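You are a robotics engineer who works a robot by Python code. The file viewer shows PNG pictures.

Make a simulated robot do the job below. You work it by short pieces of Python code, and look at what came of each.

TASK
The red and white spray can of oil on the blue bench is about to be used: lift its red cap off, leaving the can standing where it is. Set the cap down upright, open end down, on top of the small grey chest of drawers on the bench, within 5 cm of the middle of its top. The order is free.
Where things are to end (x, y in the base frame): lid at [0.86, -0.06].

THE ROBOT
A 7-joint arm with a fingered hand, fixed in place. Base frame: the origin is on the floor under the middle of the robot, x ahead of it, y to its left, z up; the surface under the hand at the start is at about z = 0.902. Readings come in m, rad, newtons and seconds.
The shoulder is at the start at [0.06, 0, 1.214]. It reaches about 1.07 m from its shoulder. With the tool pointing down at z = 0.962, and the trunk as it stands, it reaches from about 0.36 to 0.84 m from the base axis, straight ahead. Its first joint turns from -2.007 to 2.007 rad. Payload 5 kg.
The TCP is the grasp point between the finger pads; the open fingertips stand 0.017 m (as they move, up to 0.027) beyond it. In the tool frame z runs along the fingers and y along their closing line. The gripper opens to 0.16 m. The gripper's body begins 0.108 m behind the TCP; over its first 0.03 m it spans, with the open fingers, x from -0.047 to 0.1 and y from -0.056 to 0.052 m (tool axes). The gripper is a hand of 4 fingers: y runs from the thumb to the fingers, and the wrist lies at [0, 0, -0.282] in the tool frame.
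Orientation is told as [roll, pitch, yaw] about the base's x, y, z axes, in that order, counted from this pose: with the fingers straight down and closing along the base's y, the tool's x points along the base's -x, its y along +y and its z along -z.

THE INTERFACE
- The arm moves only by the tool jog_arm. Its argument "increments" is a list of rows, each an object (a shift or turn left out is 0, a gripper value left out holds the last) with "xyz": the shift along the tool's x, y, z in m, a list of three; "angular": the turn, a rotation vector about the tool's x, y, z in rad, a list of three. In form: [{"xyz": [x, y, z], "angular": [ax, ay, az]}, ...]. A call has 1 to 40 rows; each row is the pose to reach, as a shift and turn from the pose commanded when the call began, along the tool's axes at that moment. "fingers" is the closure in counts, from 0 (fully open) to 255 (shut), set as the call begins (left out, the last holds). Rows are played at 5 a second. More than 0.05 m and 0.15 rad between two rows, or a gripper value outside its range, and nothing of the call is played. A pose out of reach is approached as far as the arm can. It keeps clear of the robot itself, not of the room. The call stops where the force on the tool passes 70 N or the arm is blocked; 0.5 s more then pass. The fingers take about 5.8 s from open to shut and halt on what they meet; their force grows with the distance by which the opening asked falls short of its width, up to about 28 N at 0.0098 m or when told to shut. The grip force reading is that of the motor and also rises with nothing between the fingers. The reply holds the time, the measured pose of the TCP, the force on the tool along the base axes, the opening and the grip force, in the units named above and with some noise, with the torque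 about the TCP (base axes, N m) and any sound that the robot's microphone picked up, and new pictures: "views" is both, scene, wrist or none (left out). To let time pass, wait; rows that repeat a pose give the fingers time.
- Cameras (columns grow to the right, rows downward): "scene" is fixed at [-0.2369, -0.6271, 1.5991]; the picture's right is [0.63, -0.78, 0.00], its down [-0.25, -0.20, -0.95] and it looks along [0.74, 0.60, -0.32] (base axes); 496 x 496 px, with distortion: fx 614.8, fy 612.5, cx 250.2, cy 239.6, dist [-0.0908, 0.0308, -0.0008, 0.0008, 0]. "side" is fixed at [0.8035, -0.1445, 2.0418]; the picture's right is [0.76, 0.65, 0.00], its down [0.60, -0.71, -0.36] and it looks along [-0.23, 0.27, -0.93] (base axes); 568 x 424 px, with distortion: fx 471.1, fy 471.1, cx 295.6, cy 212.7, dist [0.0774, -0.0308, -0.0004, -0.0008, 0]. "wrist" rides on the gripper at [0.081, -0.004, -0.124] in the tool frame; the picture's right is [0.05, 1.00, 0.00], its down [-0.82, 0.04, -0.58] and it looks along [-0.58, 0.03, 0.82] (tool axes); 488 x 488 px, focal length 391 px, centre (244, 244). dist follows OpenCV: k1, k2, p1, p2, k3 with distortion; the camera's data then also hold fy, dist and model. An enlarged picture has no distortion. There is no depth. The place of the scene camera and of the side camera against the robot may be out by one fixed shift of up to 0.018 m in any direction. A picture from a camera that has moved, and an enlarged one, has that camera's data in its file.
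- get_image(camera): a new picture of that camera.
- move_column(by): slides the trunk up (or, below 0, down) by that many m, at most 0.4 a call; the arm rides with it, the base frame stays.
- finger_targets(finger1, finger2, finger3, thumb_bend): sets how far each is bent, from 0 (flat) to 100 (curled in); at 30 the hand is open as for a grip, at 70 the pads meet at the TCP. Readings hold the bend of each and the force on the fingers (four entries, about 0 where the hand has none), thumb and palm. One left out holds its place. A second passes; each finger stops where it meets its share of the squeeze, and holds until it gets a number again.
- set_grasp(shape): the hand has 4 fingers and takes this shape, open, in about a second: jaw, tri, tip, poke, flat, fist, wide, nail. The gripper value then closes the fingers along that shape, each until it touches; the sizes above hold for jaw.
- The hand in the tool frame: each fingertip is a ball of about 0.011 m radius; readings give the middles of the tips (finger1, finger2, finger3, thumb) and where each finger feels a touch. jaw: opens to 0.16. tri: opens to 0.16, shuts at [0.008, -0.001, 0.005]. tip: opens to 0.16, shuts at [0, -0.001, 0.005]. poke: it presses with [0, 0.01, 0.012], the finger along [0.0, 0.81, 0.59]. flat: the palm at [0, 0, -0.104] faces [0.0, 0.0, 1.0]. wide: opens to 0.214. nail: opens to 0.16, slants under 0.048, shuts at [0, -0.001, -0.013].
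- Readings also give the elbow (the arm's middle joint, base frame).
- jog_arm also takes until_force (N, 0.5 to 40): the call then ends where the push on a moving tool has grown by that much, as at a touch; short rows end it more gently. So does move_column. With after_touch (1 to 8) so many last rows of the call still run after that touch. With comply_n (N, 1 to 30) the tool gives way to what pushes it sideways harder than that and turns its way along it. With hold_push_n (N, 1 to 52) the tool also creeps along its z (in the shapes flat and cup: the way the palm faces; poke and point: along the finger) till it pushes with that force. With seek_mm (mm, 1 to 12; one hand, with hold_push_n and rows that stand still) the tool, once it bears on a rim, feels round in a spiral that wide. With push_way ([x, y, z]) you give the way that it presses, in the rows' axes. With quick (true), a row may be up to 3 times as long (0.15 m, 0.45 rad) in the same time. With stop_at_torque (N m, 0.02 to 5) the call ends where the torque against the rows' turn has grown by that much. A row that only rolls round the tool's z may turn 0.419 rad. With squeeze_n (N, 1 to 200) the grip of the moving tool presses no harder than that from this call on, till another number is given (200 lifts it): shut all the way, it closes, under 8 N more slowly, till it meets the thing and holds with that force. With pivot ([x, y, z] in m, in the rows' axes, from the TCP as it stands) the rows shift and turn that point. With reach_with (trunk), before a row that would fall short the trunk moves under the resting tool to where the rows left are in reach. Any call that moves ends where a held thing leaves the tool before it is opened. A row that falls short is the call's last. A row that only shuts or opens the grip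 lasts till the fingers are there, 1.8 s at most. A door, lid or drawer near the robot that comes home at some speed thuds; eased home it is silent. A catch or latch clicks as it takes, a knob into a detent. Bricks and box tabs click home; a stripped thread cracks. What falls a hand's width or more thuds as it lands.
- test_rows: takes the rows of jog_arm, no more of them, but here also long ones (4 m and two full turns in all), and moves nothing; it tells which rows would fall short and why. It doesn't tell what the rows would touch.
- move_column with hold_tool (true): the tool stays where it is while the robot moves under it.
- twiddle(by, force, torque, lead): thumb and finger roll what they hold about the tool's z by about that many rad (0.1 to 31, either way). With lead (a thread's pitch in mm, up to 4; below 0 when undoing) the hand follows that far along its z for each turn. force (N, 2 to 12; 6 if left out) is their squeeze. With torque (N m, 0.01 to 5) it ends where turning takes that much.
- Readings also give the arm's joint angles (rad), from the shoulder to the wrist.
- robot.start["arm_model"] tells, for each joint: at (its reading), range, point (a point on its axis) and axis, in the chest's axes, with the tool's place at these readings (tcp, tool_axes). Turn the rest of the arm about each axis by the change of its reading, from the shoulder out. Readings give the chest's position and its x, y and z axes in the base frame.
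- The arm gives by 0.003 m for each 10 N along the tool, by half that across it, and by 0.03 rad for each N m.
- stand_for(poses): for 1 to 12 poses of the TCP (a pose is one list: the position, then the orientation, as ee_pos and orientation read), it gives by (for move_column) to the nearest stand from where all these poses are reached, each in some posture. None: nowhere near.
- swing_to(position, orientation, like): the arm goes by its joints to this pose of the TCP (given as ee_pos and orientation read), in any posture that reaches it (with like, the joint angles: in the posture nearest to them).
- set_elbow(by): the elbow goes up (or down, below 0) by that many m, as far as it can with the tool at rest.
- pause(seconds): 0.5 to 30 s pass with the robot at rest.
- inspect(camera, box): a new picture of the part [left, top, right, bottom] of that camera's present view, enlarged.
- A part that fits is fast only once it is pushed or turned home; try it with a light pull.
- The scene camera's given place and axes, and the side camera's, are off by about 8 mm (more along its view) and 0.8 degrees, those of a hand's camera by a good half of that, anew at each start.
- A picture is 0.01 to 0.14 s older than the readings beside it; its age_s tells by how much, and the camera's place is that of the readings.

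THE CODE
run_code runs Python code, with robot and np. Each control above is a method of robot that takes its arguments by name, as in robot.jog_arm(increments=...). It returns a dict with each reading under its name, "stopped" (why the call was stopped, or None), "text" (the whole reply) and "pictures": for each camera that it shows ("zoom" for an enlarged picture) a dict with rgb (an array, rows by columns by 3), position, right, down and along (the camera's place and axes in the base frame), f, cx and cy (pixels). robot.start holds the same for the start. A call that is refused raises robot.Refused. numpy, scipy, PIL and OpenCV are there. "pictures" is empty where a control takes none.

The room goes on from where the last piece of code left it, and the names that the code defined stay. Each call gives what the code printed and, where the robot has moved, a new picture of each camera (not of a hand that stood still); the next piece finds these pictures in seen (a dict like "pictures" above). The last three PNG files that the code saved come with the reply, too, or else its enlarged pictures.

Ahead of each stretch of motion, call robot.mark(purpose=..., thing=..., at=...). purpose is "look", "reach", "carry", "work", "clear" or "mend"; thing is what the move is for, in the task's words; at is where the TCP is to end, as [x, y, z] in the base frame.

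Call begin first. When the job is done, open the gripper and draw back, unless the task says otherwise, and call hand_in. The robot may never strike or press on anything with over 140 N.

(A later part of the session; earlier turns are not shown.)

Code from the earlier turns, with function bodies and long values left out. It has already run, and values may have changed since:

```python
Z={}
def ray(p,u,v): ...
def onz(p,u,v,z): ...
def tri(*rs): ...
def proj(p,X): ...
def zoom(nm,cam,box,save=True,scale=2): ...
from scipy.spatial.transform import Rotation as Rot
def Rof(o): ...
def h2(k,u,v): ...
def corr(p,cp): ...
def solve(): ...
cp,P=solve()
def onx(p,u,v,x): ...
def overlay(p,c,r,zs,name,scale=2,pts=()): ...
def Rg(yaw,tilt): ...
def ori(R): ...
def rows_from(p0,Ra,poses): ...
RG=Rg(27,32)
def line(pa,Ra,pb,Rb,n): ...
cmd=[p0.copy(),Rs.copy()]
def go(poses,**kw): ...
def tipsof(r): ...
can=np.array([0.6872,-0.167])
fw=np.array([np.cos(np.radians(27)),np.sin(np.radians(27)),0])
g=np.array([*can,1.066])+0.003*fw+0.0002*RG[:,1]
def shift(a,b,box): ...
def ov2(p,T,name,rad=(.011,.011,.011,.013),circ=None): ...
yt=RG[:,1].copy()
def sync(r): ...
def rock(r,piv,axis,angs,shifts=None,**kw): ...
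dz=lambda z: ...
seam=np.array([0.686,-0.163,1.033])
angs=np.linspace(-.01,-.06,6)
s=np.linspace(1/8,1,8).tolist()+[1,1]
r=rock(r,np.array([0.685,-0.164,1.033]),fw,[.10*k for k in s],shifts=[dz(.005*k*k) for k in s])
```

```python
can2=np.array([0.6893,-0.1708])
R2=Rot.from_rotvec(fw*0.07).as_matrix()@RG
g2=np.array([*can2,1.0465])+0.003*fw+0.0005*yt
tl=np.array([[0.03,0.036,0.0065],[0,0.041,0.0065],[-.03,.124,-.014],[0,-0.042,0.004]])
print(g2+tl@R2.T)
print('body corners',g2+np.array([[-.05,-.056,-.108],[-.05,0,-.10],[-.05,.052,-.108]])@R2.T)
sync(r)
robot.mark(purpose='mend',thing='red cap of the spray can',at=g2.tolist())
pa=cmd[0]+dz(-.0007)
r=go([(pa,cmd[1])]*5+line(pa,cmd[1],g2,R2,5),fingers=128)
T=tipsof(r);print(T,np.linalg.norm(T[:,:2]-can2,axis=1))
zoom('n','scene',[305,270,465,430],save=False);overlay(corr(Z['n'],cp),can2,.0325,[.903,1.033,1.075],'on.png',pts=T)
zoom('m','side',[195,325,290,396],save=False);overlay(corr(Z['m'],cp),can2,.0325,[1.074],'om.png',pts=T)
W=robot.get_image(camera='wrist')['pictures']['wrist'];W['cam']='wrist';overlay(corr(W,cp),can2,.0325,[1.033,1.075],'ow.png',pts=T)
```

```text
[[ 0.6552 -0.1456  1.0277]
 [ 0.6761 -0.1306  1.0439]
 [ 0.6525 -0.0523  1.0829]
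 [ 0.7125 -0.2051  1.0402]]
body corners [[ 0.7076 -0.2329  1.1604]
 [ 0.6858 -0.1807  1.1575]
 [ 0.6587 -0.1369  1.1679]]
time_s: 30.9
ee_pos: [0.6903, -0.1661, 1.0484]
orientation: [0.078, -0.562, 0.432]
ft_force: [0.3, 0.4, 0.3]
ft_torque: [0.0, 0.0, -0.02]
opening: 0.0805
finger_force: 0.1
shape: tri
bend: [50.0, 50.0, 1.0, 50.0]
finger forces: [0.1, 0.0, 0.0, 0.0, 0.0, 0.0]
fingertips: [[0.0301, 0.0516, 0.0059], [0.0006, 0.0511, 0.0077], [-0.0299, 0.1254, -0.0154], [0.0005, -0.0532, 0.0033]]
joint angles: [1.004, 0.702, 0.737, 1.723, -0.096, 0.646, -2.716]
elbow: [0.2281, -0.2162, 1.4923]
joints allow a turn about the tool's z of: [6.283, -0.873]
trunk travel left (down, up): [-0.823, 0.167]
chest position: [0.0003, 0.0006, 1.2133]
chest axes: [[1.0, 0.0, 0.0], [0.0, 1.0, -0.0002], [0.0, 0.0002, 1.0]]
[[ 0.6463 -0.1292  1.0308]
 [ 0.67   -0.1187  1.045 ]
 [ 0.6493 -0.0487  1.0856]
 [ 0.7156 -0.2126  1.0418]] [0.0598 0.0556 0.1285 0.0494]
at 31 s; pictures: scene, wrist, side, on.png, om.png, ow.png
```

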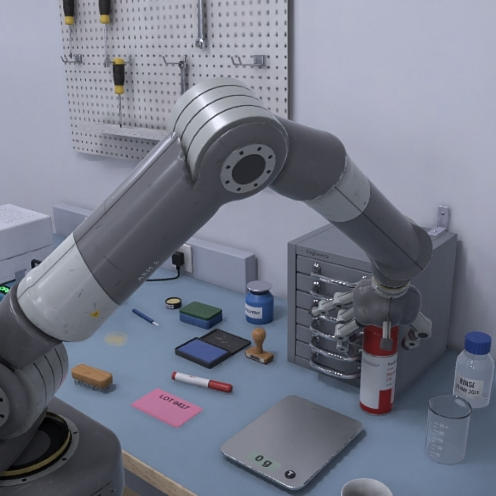

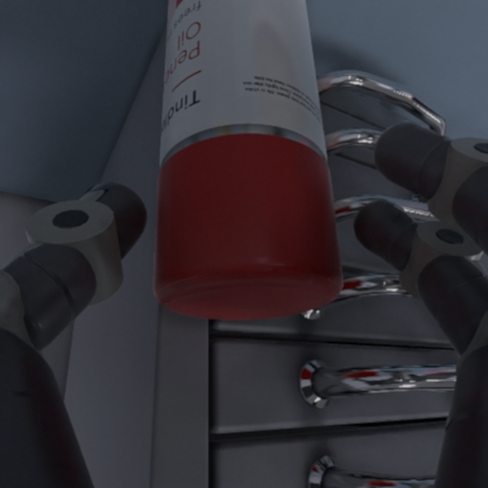

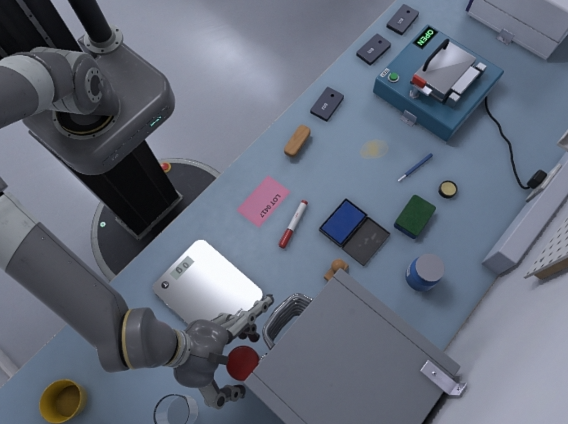

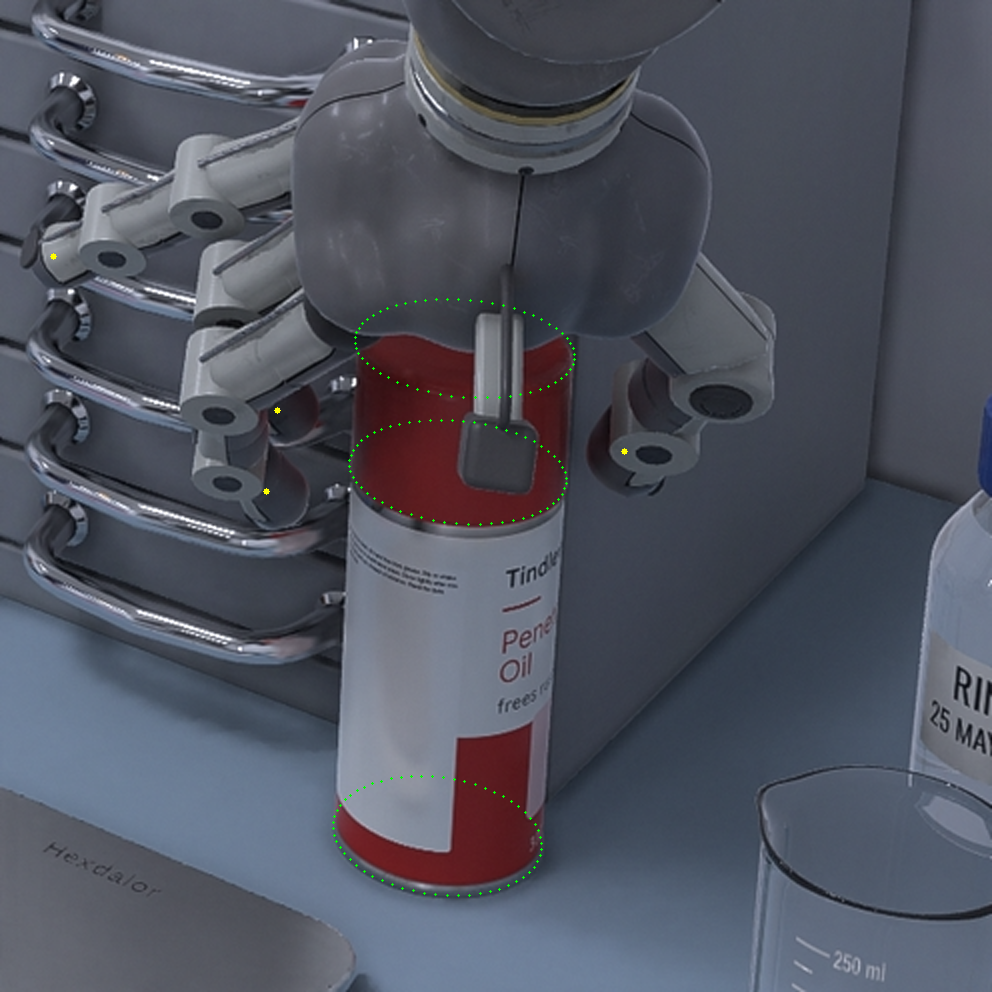

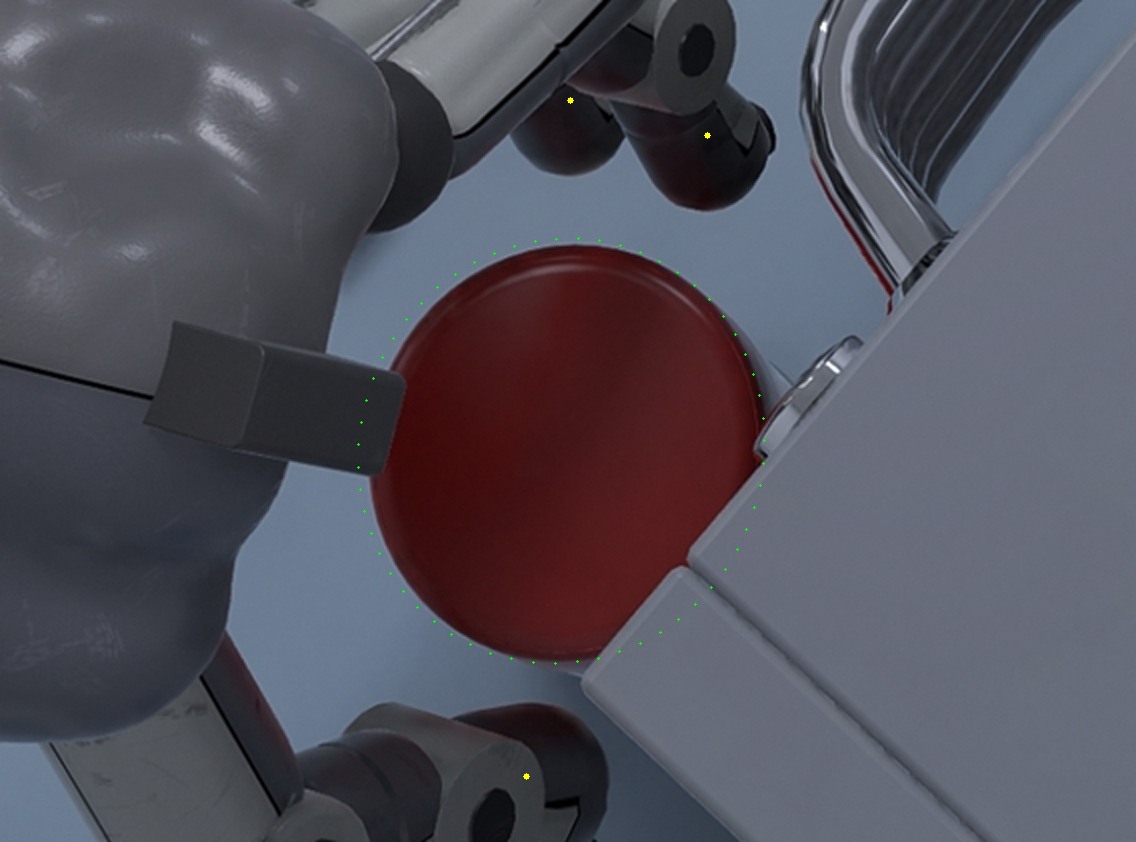

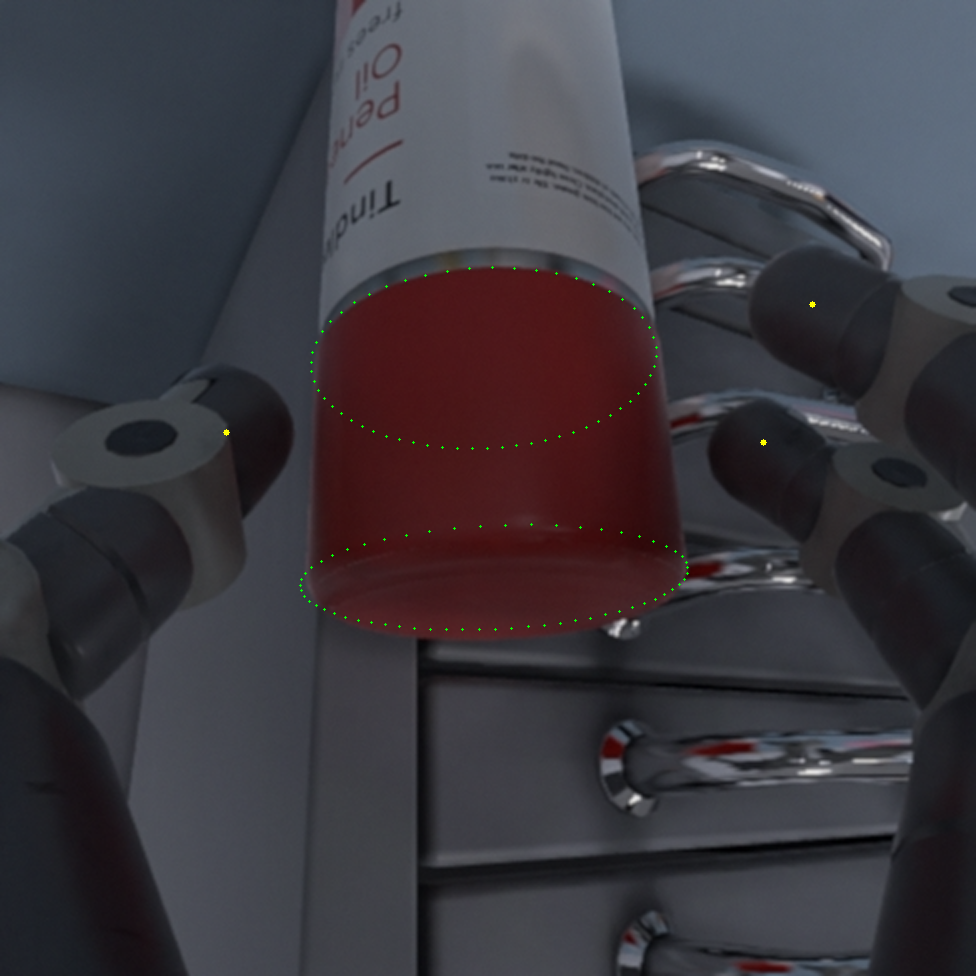

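```python
sync(r)
g3=cmd[0]+np.array([0.001,-0.0028,-0.0032])
robot.mark(purpose='reach',thing='red cap of the spray can',at=g3.tolist())
r=go([(g3,cmd[1])]*2,fingers=255,squeeze_n=28)
r=robot.finger_targets(finger3=2);print(r['text'])
T=tipsof(r);print(T,np.linalg.norm(T[:,:2]-can2,axis=1))
zoom('n','scene',[305,270,465,430]);zoom('p','wrist',[110,50,400,340]);
```

```text
time_s: 31.8
ee_pos: [0.6918, -0.1703, 1.0442]
orientation: [0.082, -0.561, 0.434]
ft_force: [-0.6, 0.7, -0.4]
ft_torque: [0.01, 0.02, -0.01]
opening: 0.0629
finger_force: 0.1
shape: tri
bend: [54.0, 54.0, 1.0, 54.0]
finger forces: [0.1, 0.9, 0.0, 0.0, 0.1, 0.0]
fingertips: [[0.0305, 0.0425, 0.0065], [0.0002, 0.042, 0.0071], [-0.0299, 0.1254, -0.0154], [0.0001, -0.0442, 0.0035]]
touch: [-, [-0.0005, 0.0331, 0.0059], -, -]
joint angles: [1.004, 0.714, 0.733, 1.716, -0.099, 0.644, -2.719]
elbow: [0.2269, -0.2167, 1.4845]
joints allow a turn about the tool's z of: [6.283, -0.873]
trunk travel left (down, up): [-0.823, 0.167]
chest position: [0.0004, 0.0003, 1.2133]
chest axes: [[1.0, 0.0, -0.0001], [0.0, 1.0, 0.0], [0.0001, 0.0, 1.0]]
time_s: 32.7
ee_pos: [0.692, -0.1708, 1.0442]
orientation: [0.08, -0.562, 0.432]
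ft_force: [1.0, -0.7, 0.1]
mean force: [0.59, -0.49, -0.05]
ft_torque: [-0.03, 0.0, -0.04]
opening: 0.0707
finger_force: 1.8
shape: fingers
bend: [56.0, 54.0, 1.0, 56.0]
finger forces: [0.2, 1.5, 0.0, 0.0, 2.7, 0.1]
fingertips: [[0.0304, 0.0382, 0.0065], [-0.0002, 0.0426, 0.0061], [-0.0299, 0.1254, -0.0154], [0.0, -0.0424, 0.0044]]
touch: [-, [0.0, 0.0345, 0.0065], -, [0.0, -0.0308, 0.0048]]
joint angles: [1.004, 0.714, 0.731, 1.716, -0.099, 0.642, -2.719]
elbow: [0.2269, -0.2167, 1.4845]
trunk travel left (down, up): [-0.823, 0.167]
chest position: [0.0003, 0.0002, 1.2133]
chest axes: [[1.0, -0.0001, -0.0001], [0.0001, 1.0, 0.0001], [0.0001, -0.0001, 1.0]]
[[ 0.6541 -0.1458  1.0251]
 [ 0.6755 -0.1311  1.042 ]
 [ 0.6509 -0.0535  1.0816]
 [ 0.7133 -0.2071  1.0376]] [0.0432 0.042  0.1235 0.0435]
at 33 s; pictures: scene, wrist, side, n.png, p.png
```

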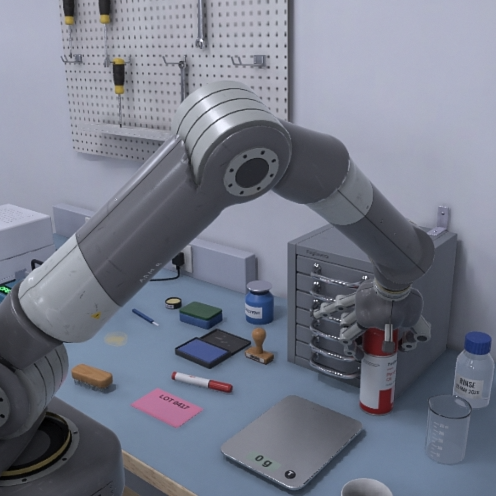

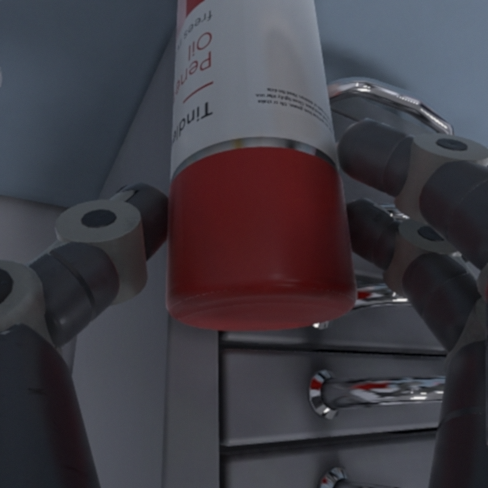

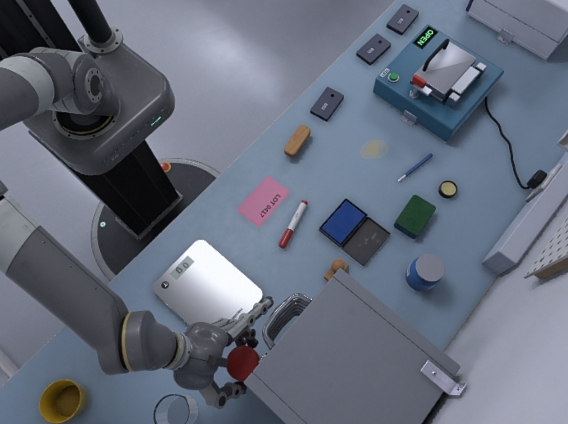

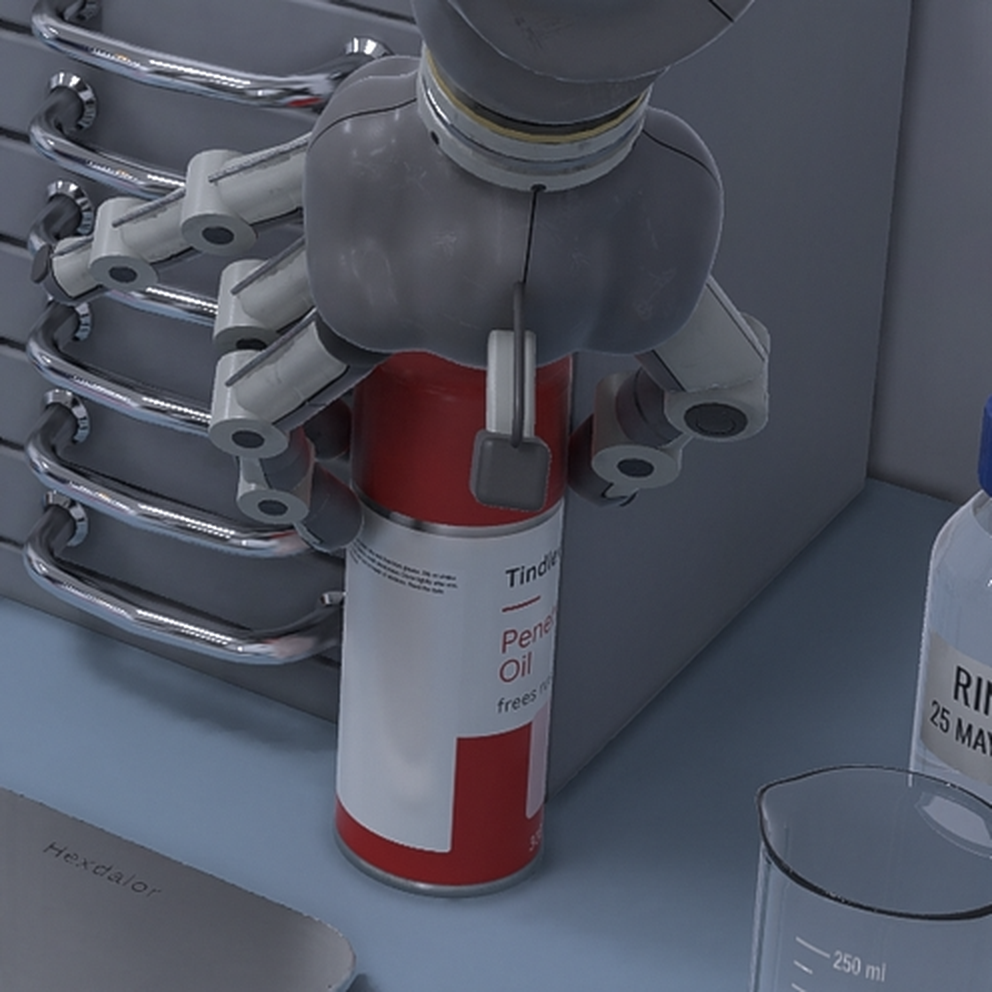

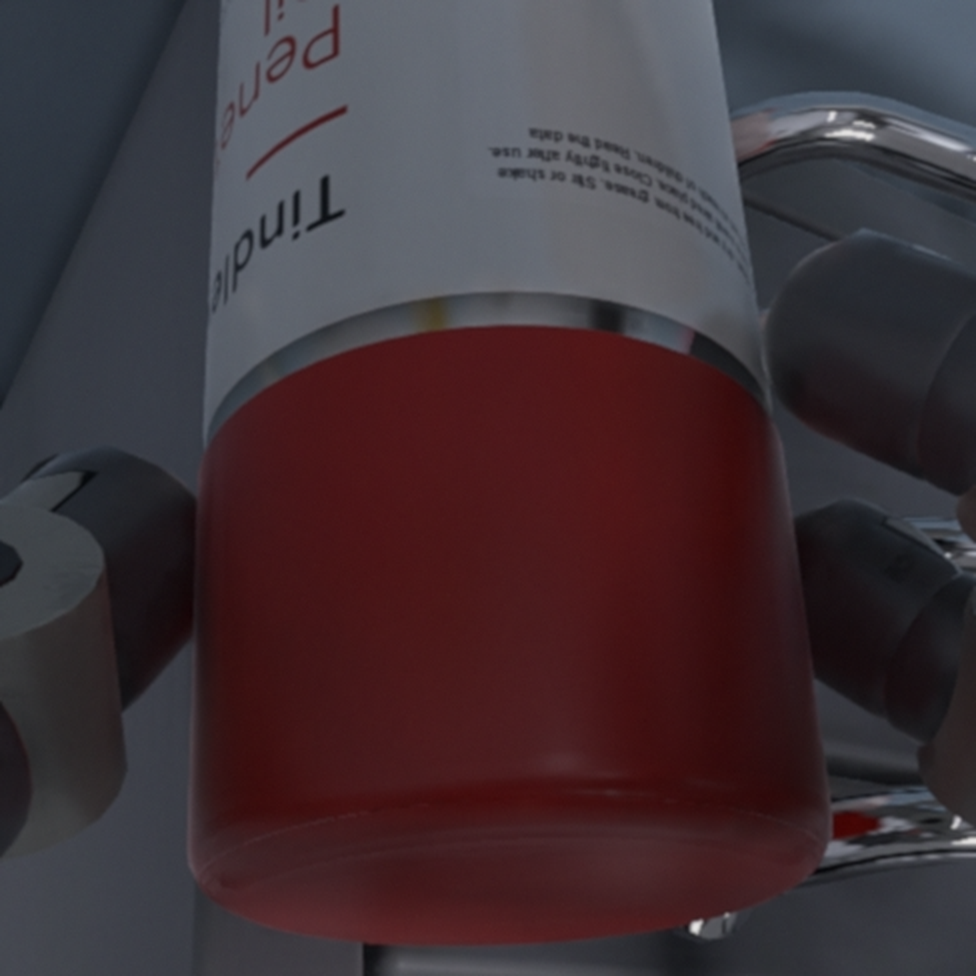

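```python
r=robot.jog_arm(increments=[{'xyz':[0,0,0]}],fingers=255,squeeze_n=28);print(r['text'])
if r['finger_force']>20:
    r=robot.finger_targets(finger3=2);print(r['text'])
T=tipsof(r);print(T,np.linalg.norm(T[:,:2]-can2,axis=1))
zoom('n','scene',[305,270,465,430],save=False);overlay(corr(Z['n'],cp),can2,.0325,[.903,1.033,1.075],'on.png',pts=T)
```

```text
time_s: 33.4
ee_pos: [0.6919, -0.1706, 1.0443]
orientation: [0.08, -0.562, 0.432]
ft_force: [-0.5, 0.3, -0.8]
mean force: [0.5, -0.46, 0.09]
ft_torque: [0.02, 0.01, 0.0]
opening: 0.0561
finger_force: 28.2
shape: tri
bend: [57.0, 54.0, 2.0, 56.0]
finger forces: [3.3, 4.8, 0.0, 0.0, 8.6, 0.0]
fingertips: [[0.0303, 0.0365, 0.0059], [0.0003, 0.0417, 0.0071], [-0.0306, 0.1226, -0.0129], [-0.0004, -0.0408, 0.0048]]
touch: [[0.0264, 0.0291, 0.0087], [-0.0002, 0.0347, 0.0061], -, [0.0003, -0.0308, 0.0043]]
joint angles: [1.004, 0.714, 0.731, 1.716, -0.099, 0.644, -2.717]
elbow: [0.2269, -0.2167, 1.4845]
joints allow a turn about the tool's z of: [6.283, -0.873]
trunk travel left (down, up): [-0.823, 0.167]
chest position: [0.0004, 0.0001, 1.2133]
chest axes: [[1.0, 0.0, -0.0001], [0.0, 1.0, 0.0001], [0.0001, -0.0001, 1.0]]
time_s: 34.3
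ee_pos: [0.6919, -0.1704, 1.044]
orientation: [0.083, -0.561, 0.43]
ft_force: [-0.6, 0.2, 0.2]
mean force: [-0.17, 0.0, 0.19]
ft_torque: [0.04, 0.08, 0.0]
opening: 0.0663
finger_force: 25.4
shape: fingers
bend: [58.0, 54.0, 2.0, 56.0]
finger forces: [11.4, 13.4, 0.0, 0.0, 25.2, 0.0]
fingertips: [[0.0297, 0.0353, 0.0057], [-0.0001, 0.0429, 0.0063], [-0.0301, 0.1237, -0.0141], [-0.0001, -0.0401, 0.0038]]
touch: [[0.0259, 0.0288, 0.008], [0.0002, 0.0334, 0.0057], -, [0.0003, -0.0309, 0.0051]]
joint angles: [1.004, 0.716, 0.733, 1.714, -0.101, 0.648, -2.719]
elbow: [0.2286, -0.2159, 1.4861]
trunk travel left (down, up): [-0.823, 0.167]
chest position: [0.0004, 0.0002, 1.2133]
chest axes: [[1.0, 0.0, -0.0001], [0.0, 1.0, 0.0001], [0.0001, -0.0001, 1.0]]
[[ 0.6555 -0.1479  1.0259]
 [ 0.6753 -0.1304  1.0417]
 [ 0.6524 -0.0542  1.0806]
 [ 0.7119 -0.2048  1.038 ]] [0.0408 0.0427 0.1223 0.0409]
at 34 s; pictures: scene, wrist, side, on.png
```

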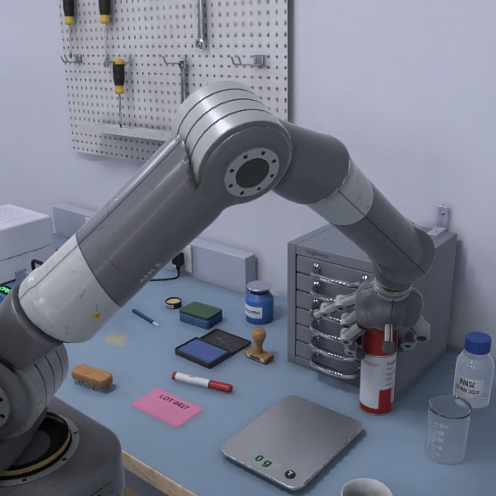

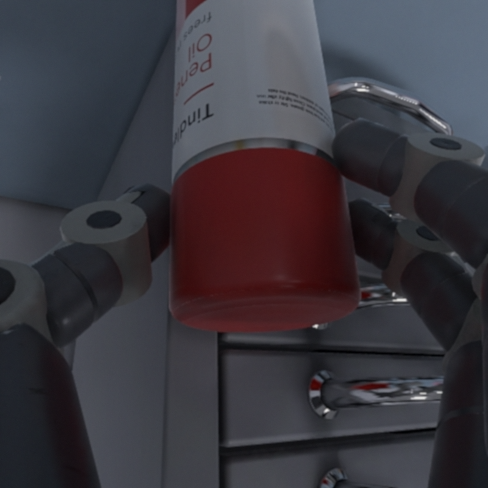

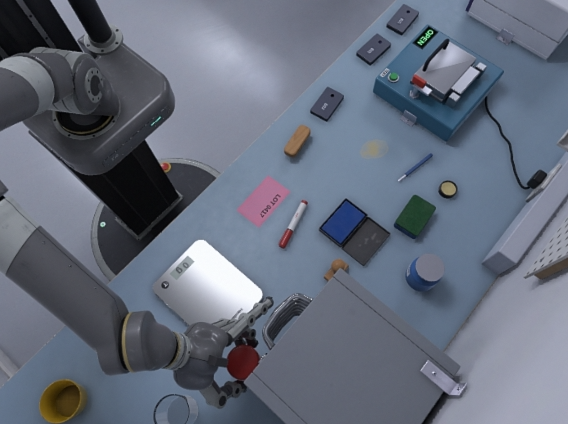

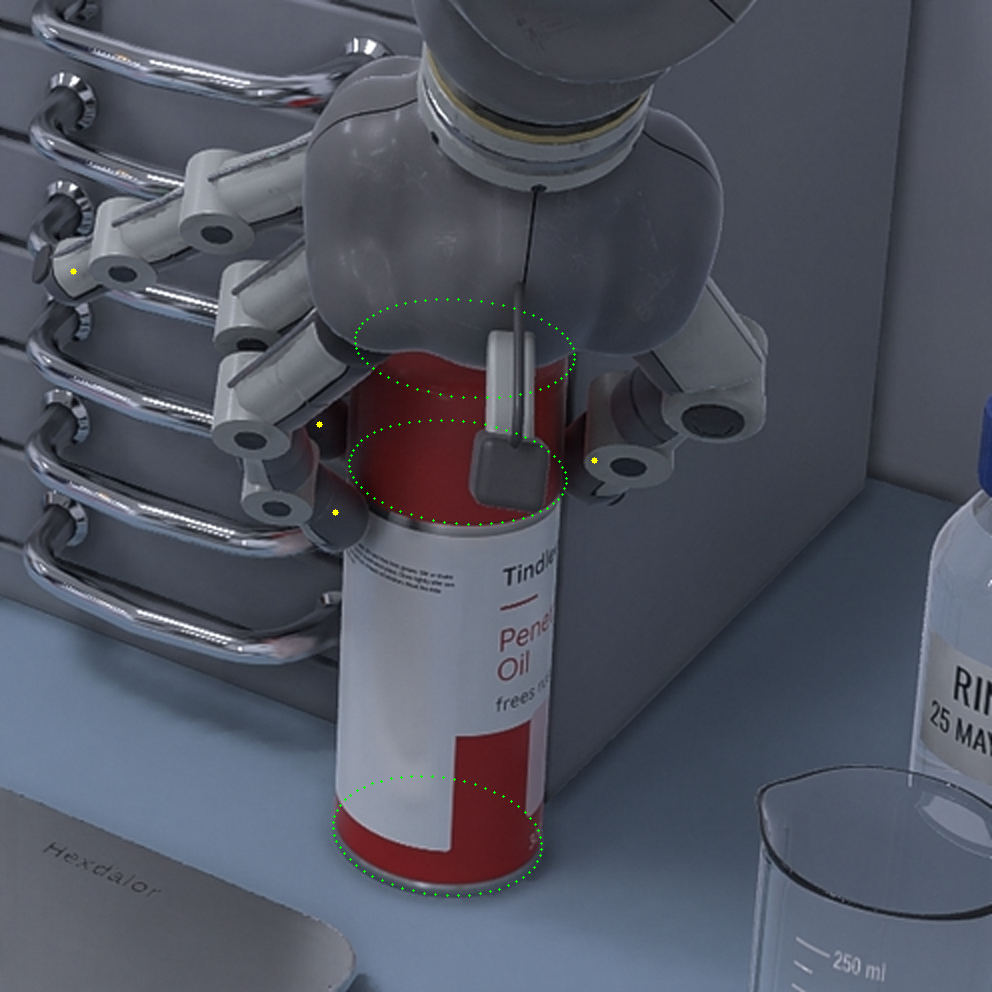

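```python
piv=(T[1]+T[3])/2
robot.mark(purpose='work',thing='red cap of the spray can',at=(np.array(r['ee_pos'])+dz(.004)).tolist())
angs=[0,.01,.022,.034,.046,.058,.07,.082,.094,.106,.106]
sh=[dz(z) for z in [.0015,.003,.004]+[.0045]*8]
r=rock(r,piv,-yt,angs,shifts=sh)
T=tipsof(r);print(T)
zoom('n','scene',[305,270,465,430],save=False);overlay(corr(Z['n'],cp),can2,.0325,[.903,1.033],'on.png',pts=T);zoom('p','wrist',[110,50,400,340]);
```

```text
time_s: 36.7
ee_pos: [0.6942, -0.1714, 1.0485]
orientation: [0.085, -0.663, 0.429]
ft_force: [-1.0, -0.5, -2.9]
ft_torque: [0.03, 0.1, 0.04]
opening: 0.0646
finger_force: 26.2
shape: fingers
bend: [58.0, 54.0, 2.0, 56.0]
finger forces: [13.3, 13.9, 0.0, 0.0, 25.0, 0.0]
fingertips: [[0.0292, 0.034, 0.0059], [-0.0001, 0.0429, 0.0063], [-0.0301, 0.1237, -0.0141], [-0.0001, -0.0401, 0.0038]]
touch: [[0.0269, 0.0275, 0.0088], [-0.0002, 0.0342, 0.006], -, [-0.0001, -0.0301, 0.0044]]
joint angles: [1.161, 0.789, 0.901, 1.768, -0.145, 0.548, -2.705]
elbow: [0.2031, -0.2535, 1.4716]
joints allow a turn about the tool's z of: [6.283, -0.873]
trunk travel left (down, up): [-0.823, 0.167]
chest position: [0.0004, -0.0002, 1.2138]
chest axes: [[1.0, 0.0, -0.0002], [0.0, 1.0, 0.0004], [0.0002, -0.0004, 1.0]]
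heard: pop
[[ 0.6606 -0.1489  1.0282]
 [ 0.6777 -0.1313  1.0465]
 [ 0.6513 -0.0568  1.0864]
 [ 0.7148 -0.2056  1.0429]]
at 37 s; pictures: scene, wrist, side, on.png, p.png
```

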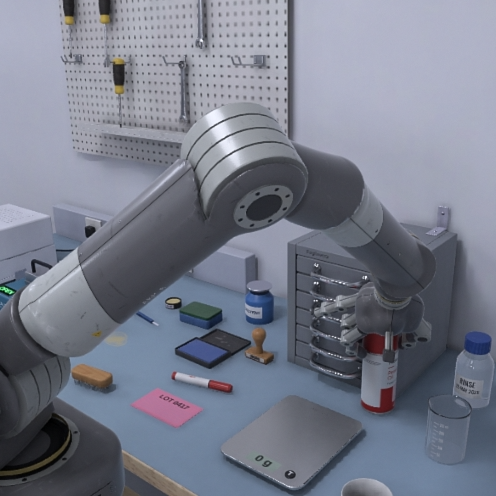

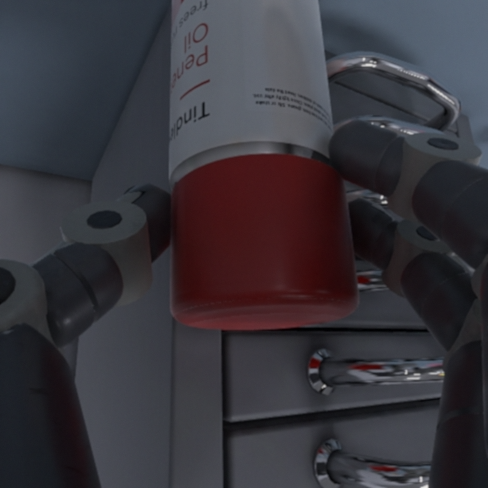

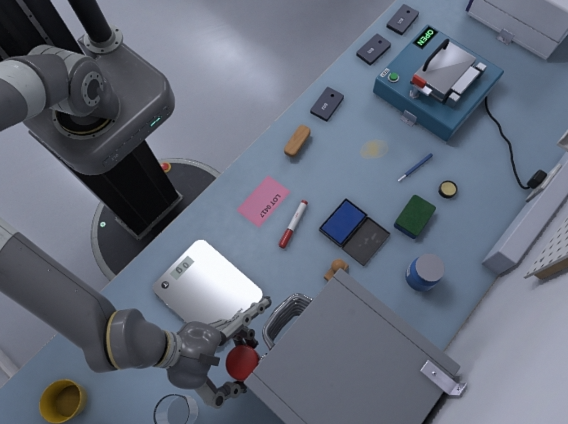

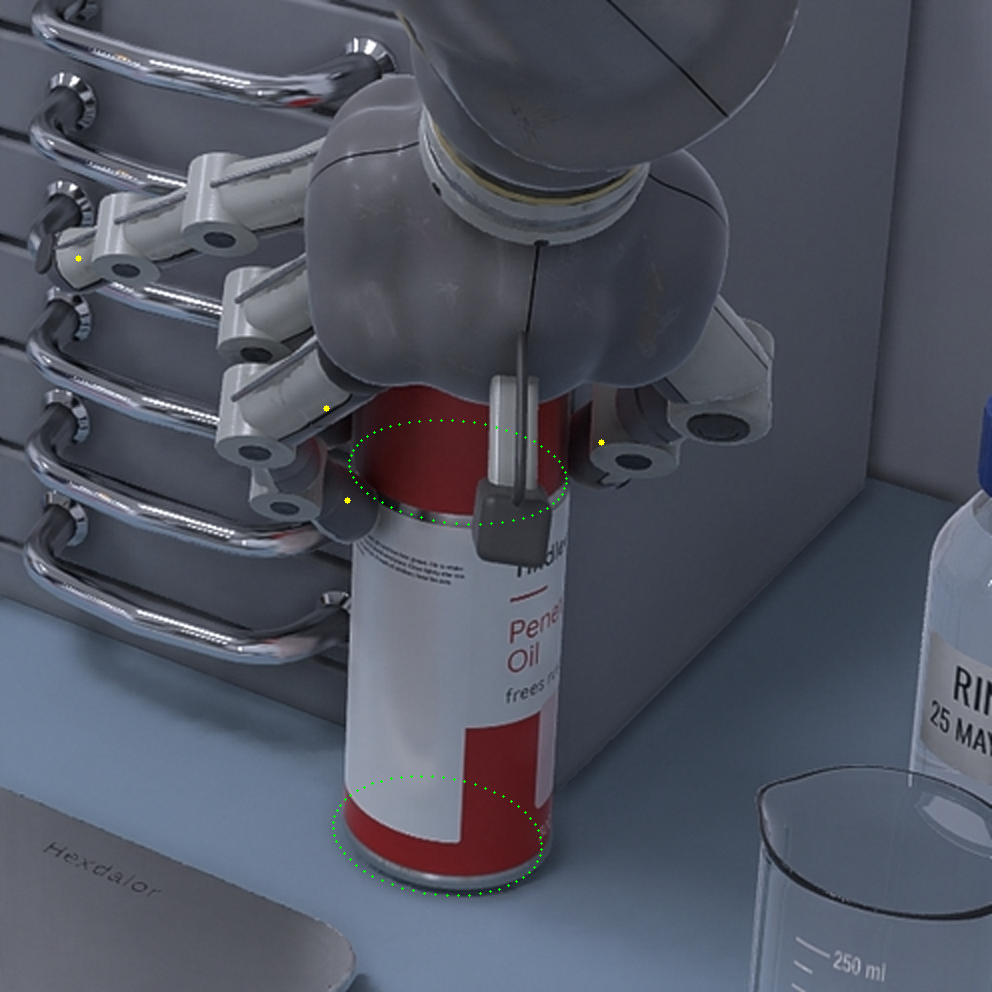

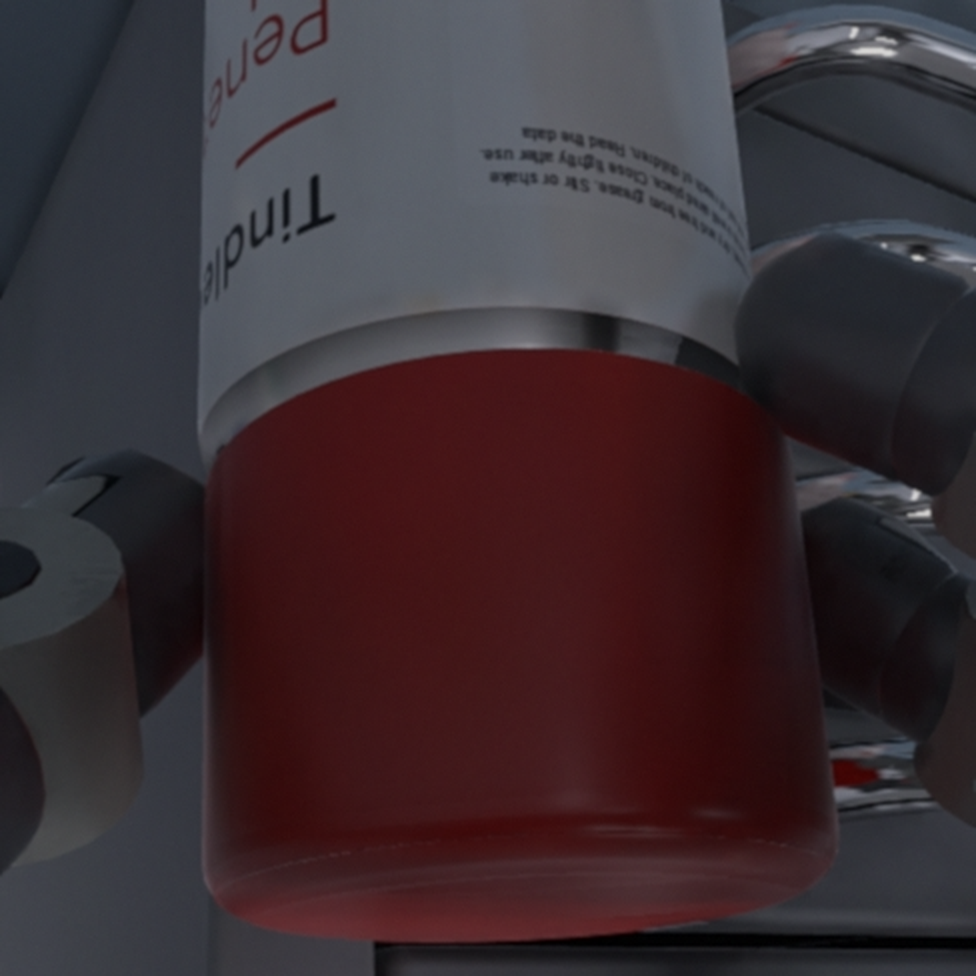

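```python
robot.mark(purpose='clear',thing='red cap of the spray can',at=list(r['ee_pos']))
r=robot.jog_arm(increments=[{'xyz':[0,0,0]}],fingers=128);print(r['text'])
T=tipsof(r);print(T)
can3=np.array([0.693,-0.1718])
zoom('n','scene',[305,270,465,430],save=False);overlay(corr(Z['n'],cp),can3,.0325,[.903,1.033,1.075],'on.png',pts=T)
zoom('m','side',[195,325,290,396],save=False);overlay(corr(Z['m'],cp),can3,.0325,[1.074],'om.png',pts=T)
zoom('p','wrist',[110,50,400,340],save=False);overlay(corr(Z['p'],cp),can3,.0325,[1.033,1.075],'ow.png',pts=T)
```

```text
time_s: 37.9
ee_pos: [0.6918, -0.1701, 1.0497]
orientation: [0.085, -0.663, 0.429]
ft_force: [1.1, -0.5, 0.2]
mean force: [-0.19, 0.07, -1.02]
ft_torque: [-0.01, -0.01, -0.01]
opening: 0.0795
finger_force: 0.0
shape: tri
bend: [50.0, 50.0, 2.0, 50.0]
finger forces: [0.0, 0.0, 0.0, 0.0, 0.1, 0.0]
fingertips: [[0.0306, 0.0499, 0.0066], [0.0, 0.051, 0.0073], [-0.0301, 0.1237, -0.0141], [0.0006, -0.0513, 0.0038]]
joint angles: [1.162, 0.787, 0.902, 1.77, -0.143, 0.548, -2.704]
elbow: [0.2058, -0.2551, 1.4712]
joints allow a turn about the tool's z of: [6.283, -0.873]
trunk travel left (down, up): [-0.823, 0.167]
chest position: [0.0003, 0.0002, 1.2139]
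chest axes: [[1.0, 0.0, -0.0001], [0.0, 1.0, 0.0001], [0.0001, -0.0001, 1.0]]
[[ 0.6503 -0.1338  1.029 ]
 [ 0.6721 -0.1226  1.0474]
 [ 0.6489 -0.0555  1.0876]
 [ 0.7171 -0.2144  1.0429]]
at 38 s; pictures: scene, wrist, side, on.png, om.png, ow.png
```

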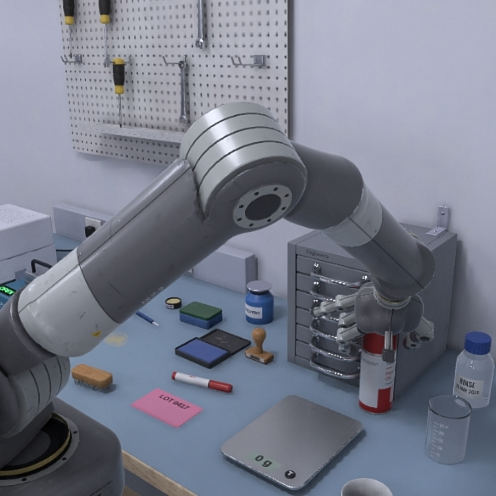

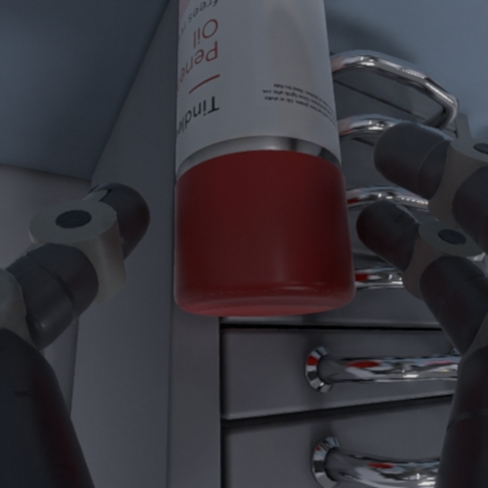

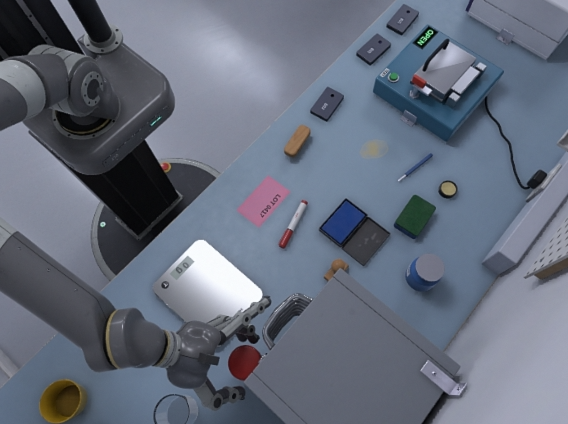

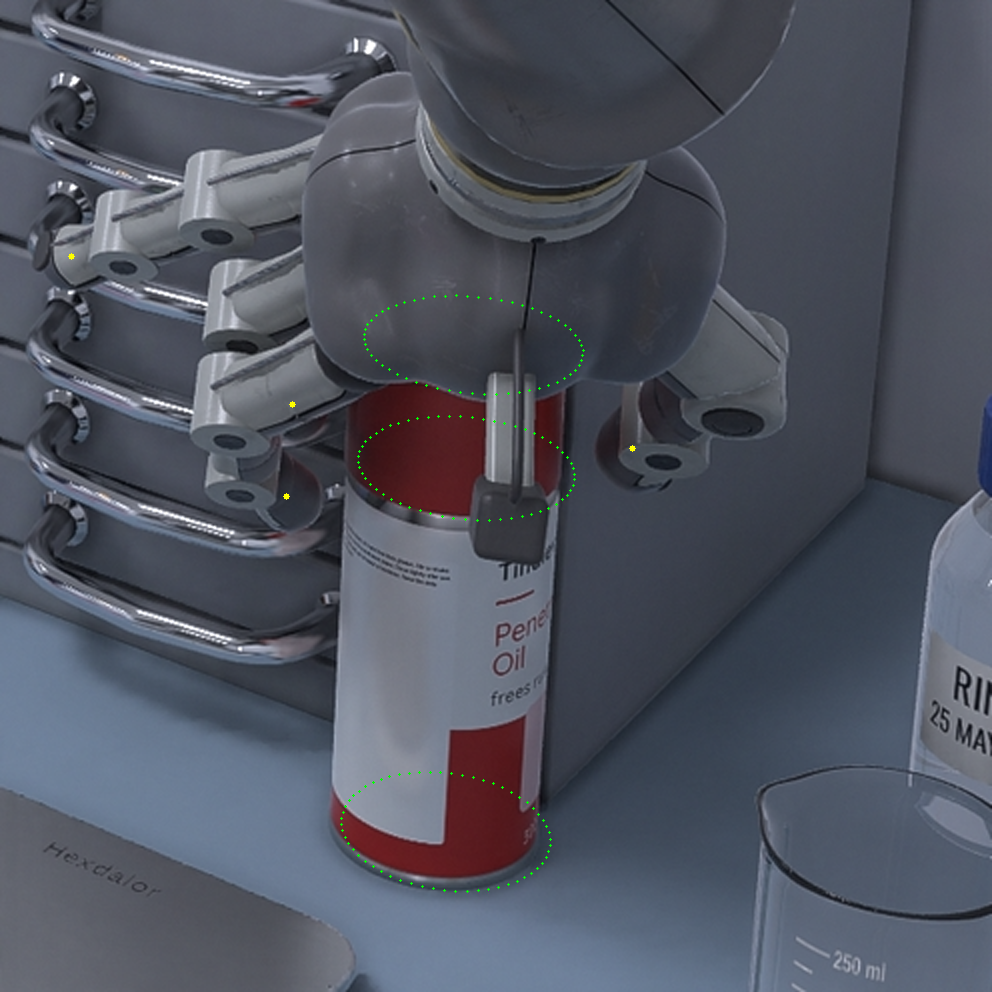

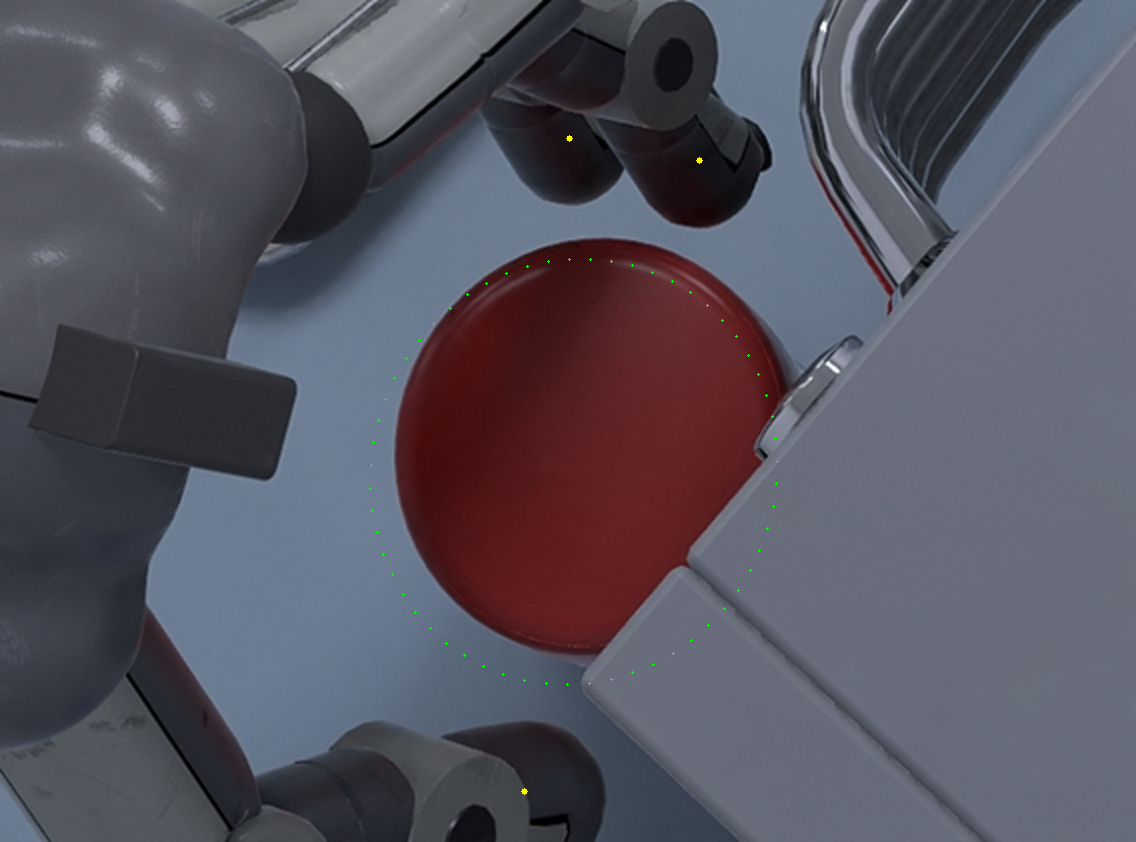

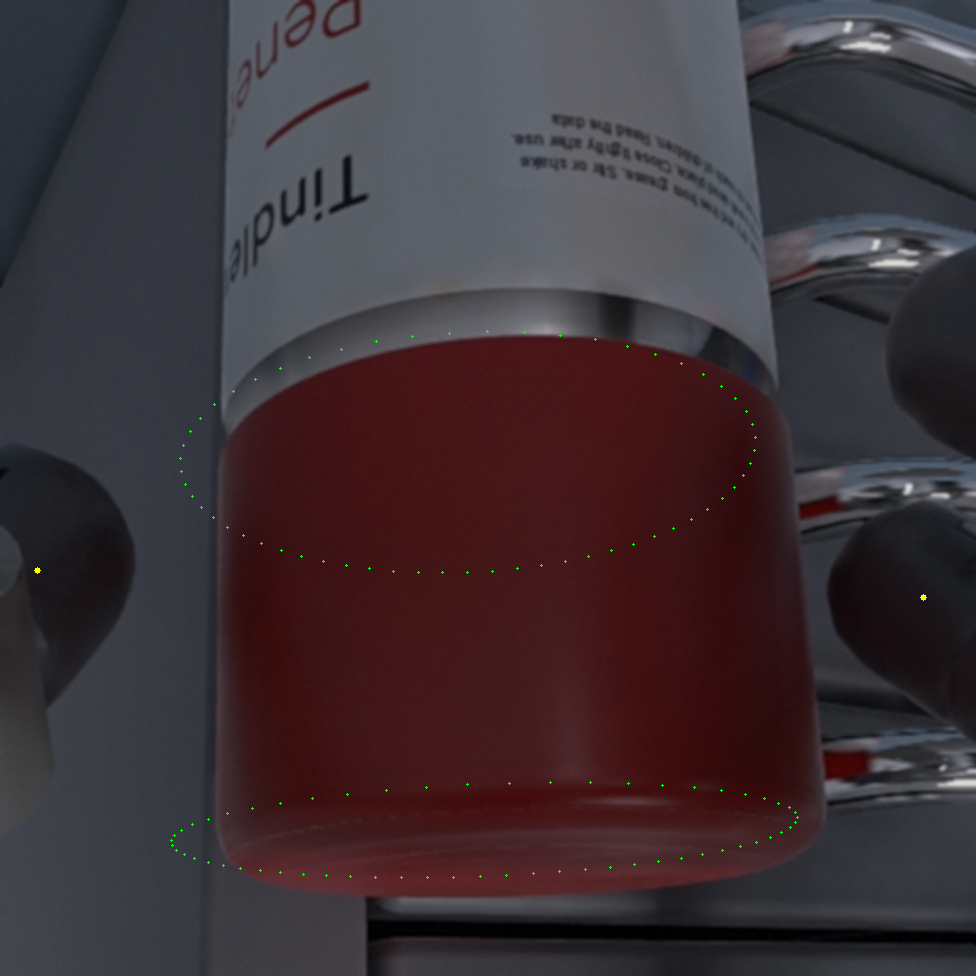

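```python
c=onz(corr(Z['m'],cp),594/2,446/2,1.076);print(c)
can3=c[:2]+[-.0004,-.0004]
sync(r)
R4=Rot.from_rotvec(fw*0.05).as_matrix()@RG
g4=np.array([*can3,1.0695])+0.003*fw+0.0003*yt
robot.mark(purpose='reach',thing='red cap of the spray can',at=g4.tolist())
r=go(line(cmd[0],cmd[1],g4,R4,5))
e=g4-np.array(r['ee_pos']);print('err',e)
sync(r)
fix=cmd[0]+(e if np.linalg.norm(e)>0.0018 else 0)
r=go([(fix,cmd[1])],fingers=255,squeeze_n=8)
T=tipsof(r);print(T,np.linalg.norm(T[:,:2]-can3,axis=1))
```

```text
[ 0.6933 -0.1671  1.076 ]
time_s: 39.3
ee_pos: [0.6953, -0.1646, 1.0686]
orientation: [0.06, -0.558, 0.439]
ft_force: [-0.8, -0.4, 0.8]
ft_torque: [0.01, -0.04, -0.01]
opening: 0.0796
finger_force: 0.1
shape: tri
bend: [50.0, 50.0, 1.0, 50.0]
finger forces: [0.1, 0.0, 0.0, 0.0, 0.0, 0.1]
fingertips: [[0.0306, 0.0499, 0.0066], [0.0, 0.051, 0.0073], [-0.0309, 0.1248, -0.0145], [0.0006, -0.0513, 0.0038]]
joint angles: [1.044, 0.698, 0.812, 1.71, -0.209, 0.672, -2.618]
elbow: [0.22, -0.2176, 1.4934]
joints allow a turn about the tool's z of: [6.283, -0.873]
trunk travel left (down, up): [-0.823, 0.167]
chest position: [0.0003, 0.0002, 1.2138]
chest axes: [[1.0, 0.0, -0.0001], [0.0, 1.0, 0.0001], [0.0001, -0.0001, 1.0]]
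err [ 0.0002 -0.0012  0.0009]
time_s: 41.2
ee_pos: [0.6953, -0.1646, 1.0685]
orientation: [0.06, -0.558, 0.441]
ft_force: [0.6, -0.2, -0.4]
mean force: [0.05, -0.11, 0.28]
ft_torque: [0.04, 0.01, 0.0]
opening: 0.0569
finger_force: 8.3
shape: tri
bend: [57.0, 55.0, 11.0, 55.0]
finger forces: [3.2, 4.5, 0.0, 0.0, 7.7, 0.0]
fingertips: [[0.0298, 0.0353, 0.0052], [-0.0005, 0.041, 0.0067], [-0.0296, 0.1138, -0.0064], [-0.0007, -0.0426, 0.0037]]
touch: [[0.0277, 0.0279, 0.0081], [0.0004, 0.0338, 0.0061], -, [-0.0001, -0.0318, 0.0048]]
joint angles: [1.042, 0.698, 0.812, 1.71, -0.209, 0.67, -2.618]
elbow: [0.2215, -0.2194, 1.4922]
joints allow a turn about the tool's z of: [6.283, -0.873]
trunk travel left (down, up): [-0.823, 0.167]
chest position: [0.0003, 0.0002, 1.2138]
chest axes: [[1.0, 0.0, -0.0001], [0.0, 1.0, 0.0001], [0.0001, -0.0001, 1.0]]
[[ 0.6587 -0.1425  1.0501]
 [ 0.6801 -0.1261  1.0652]
 [ 0.6634 -0.0545  1.0954]
 [ 0.7169 -0.2012  1.0636]] [0.0423 0.0433 0.1168 0.0414]
at 41 s; pictures: scene, wrist, side
```

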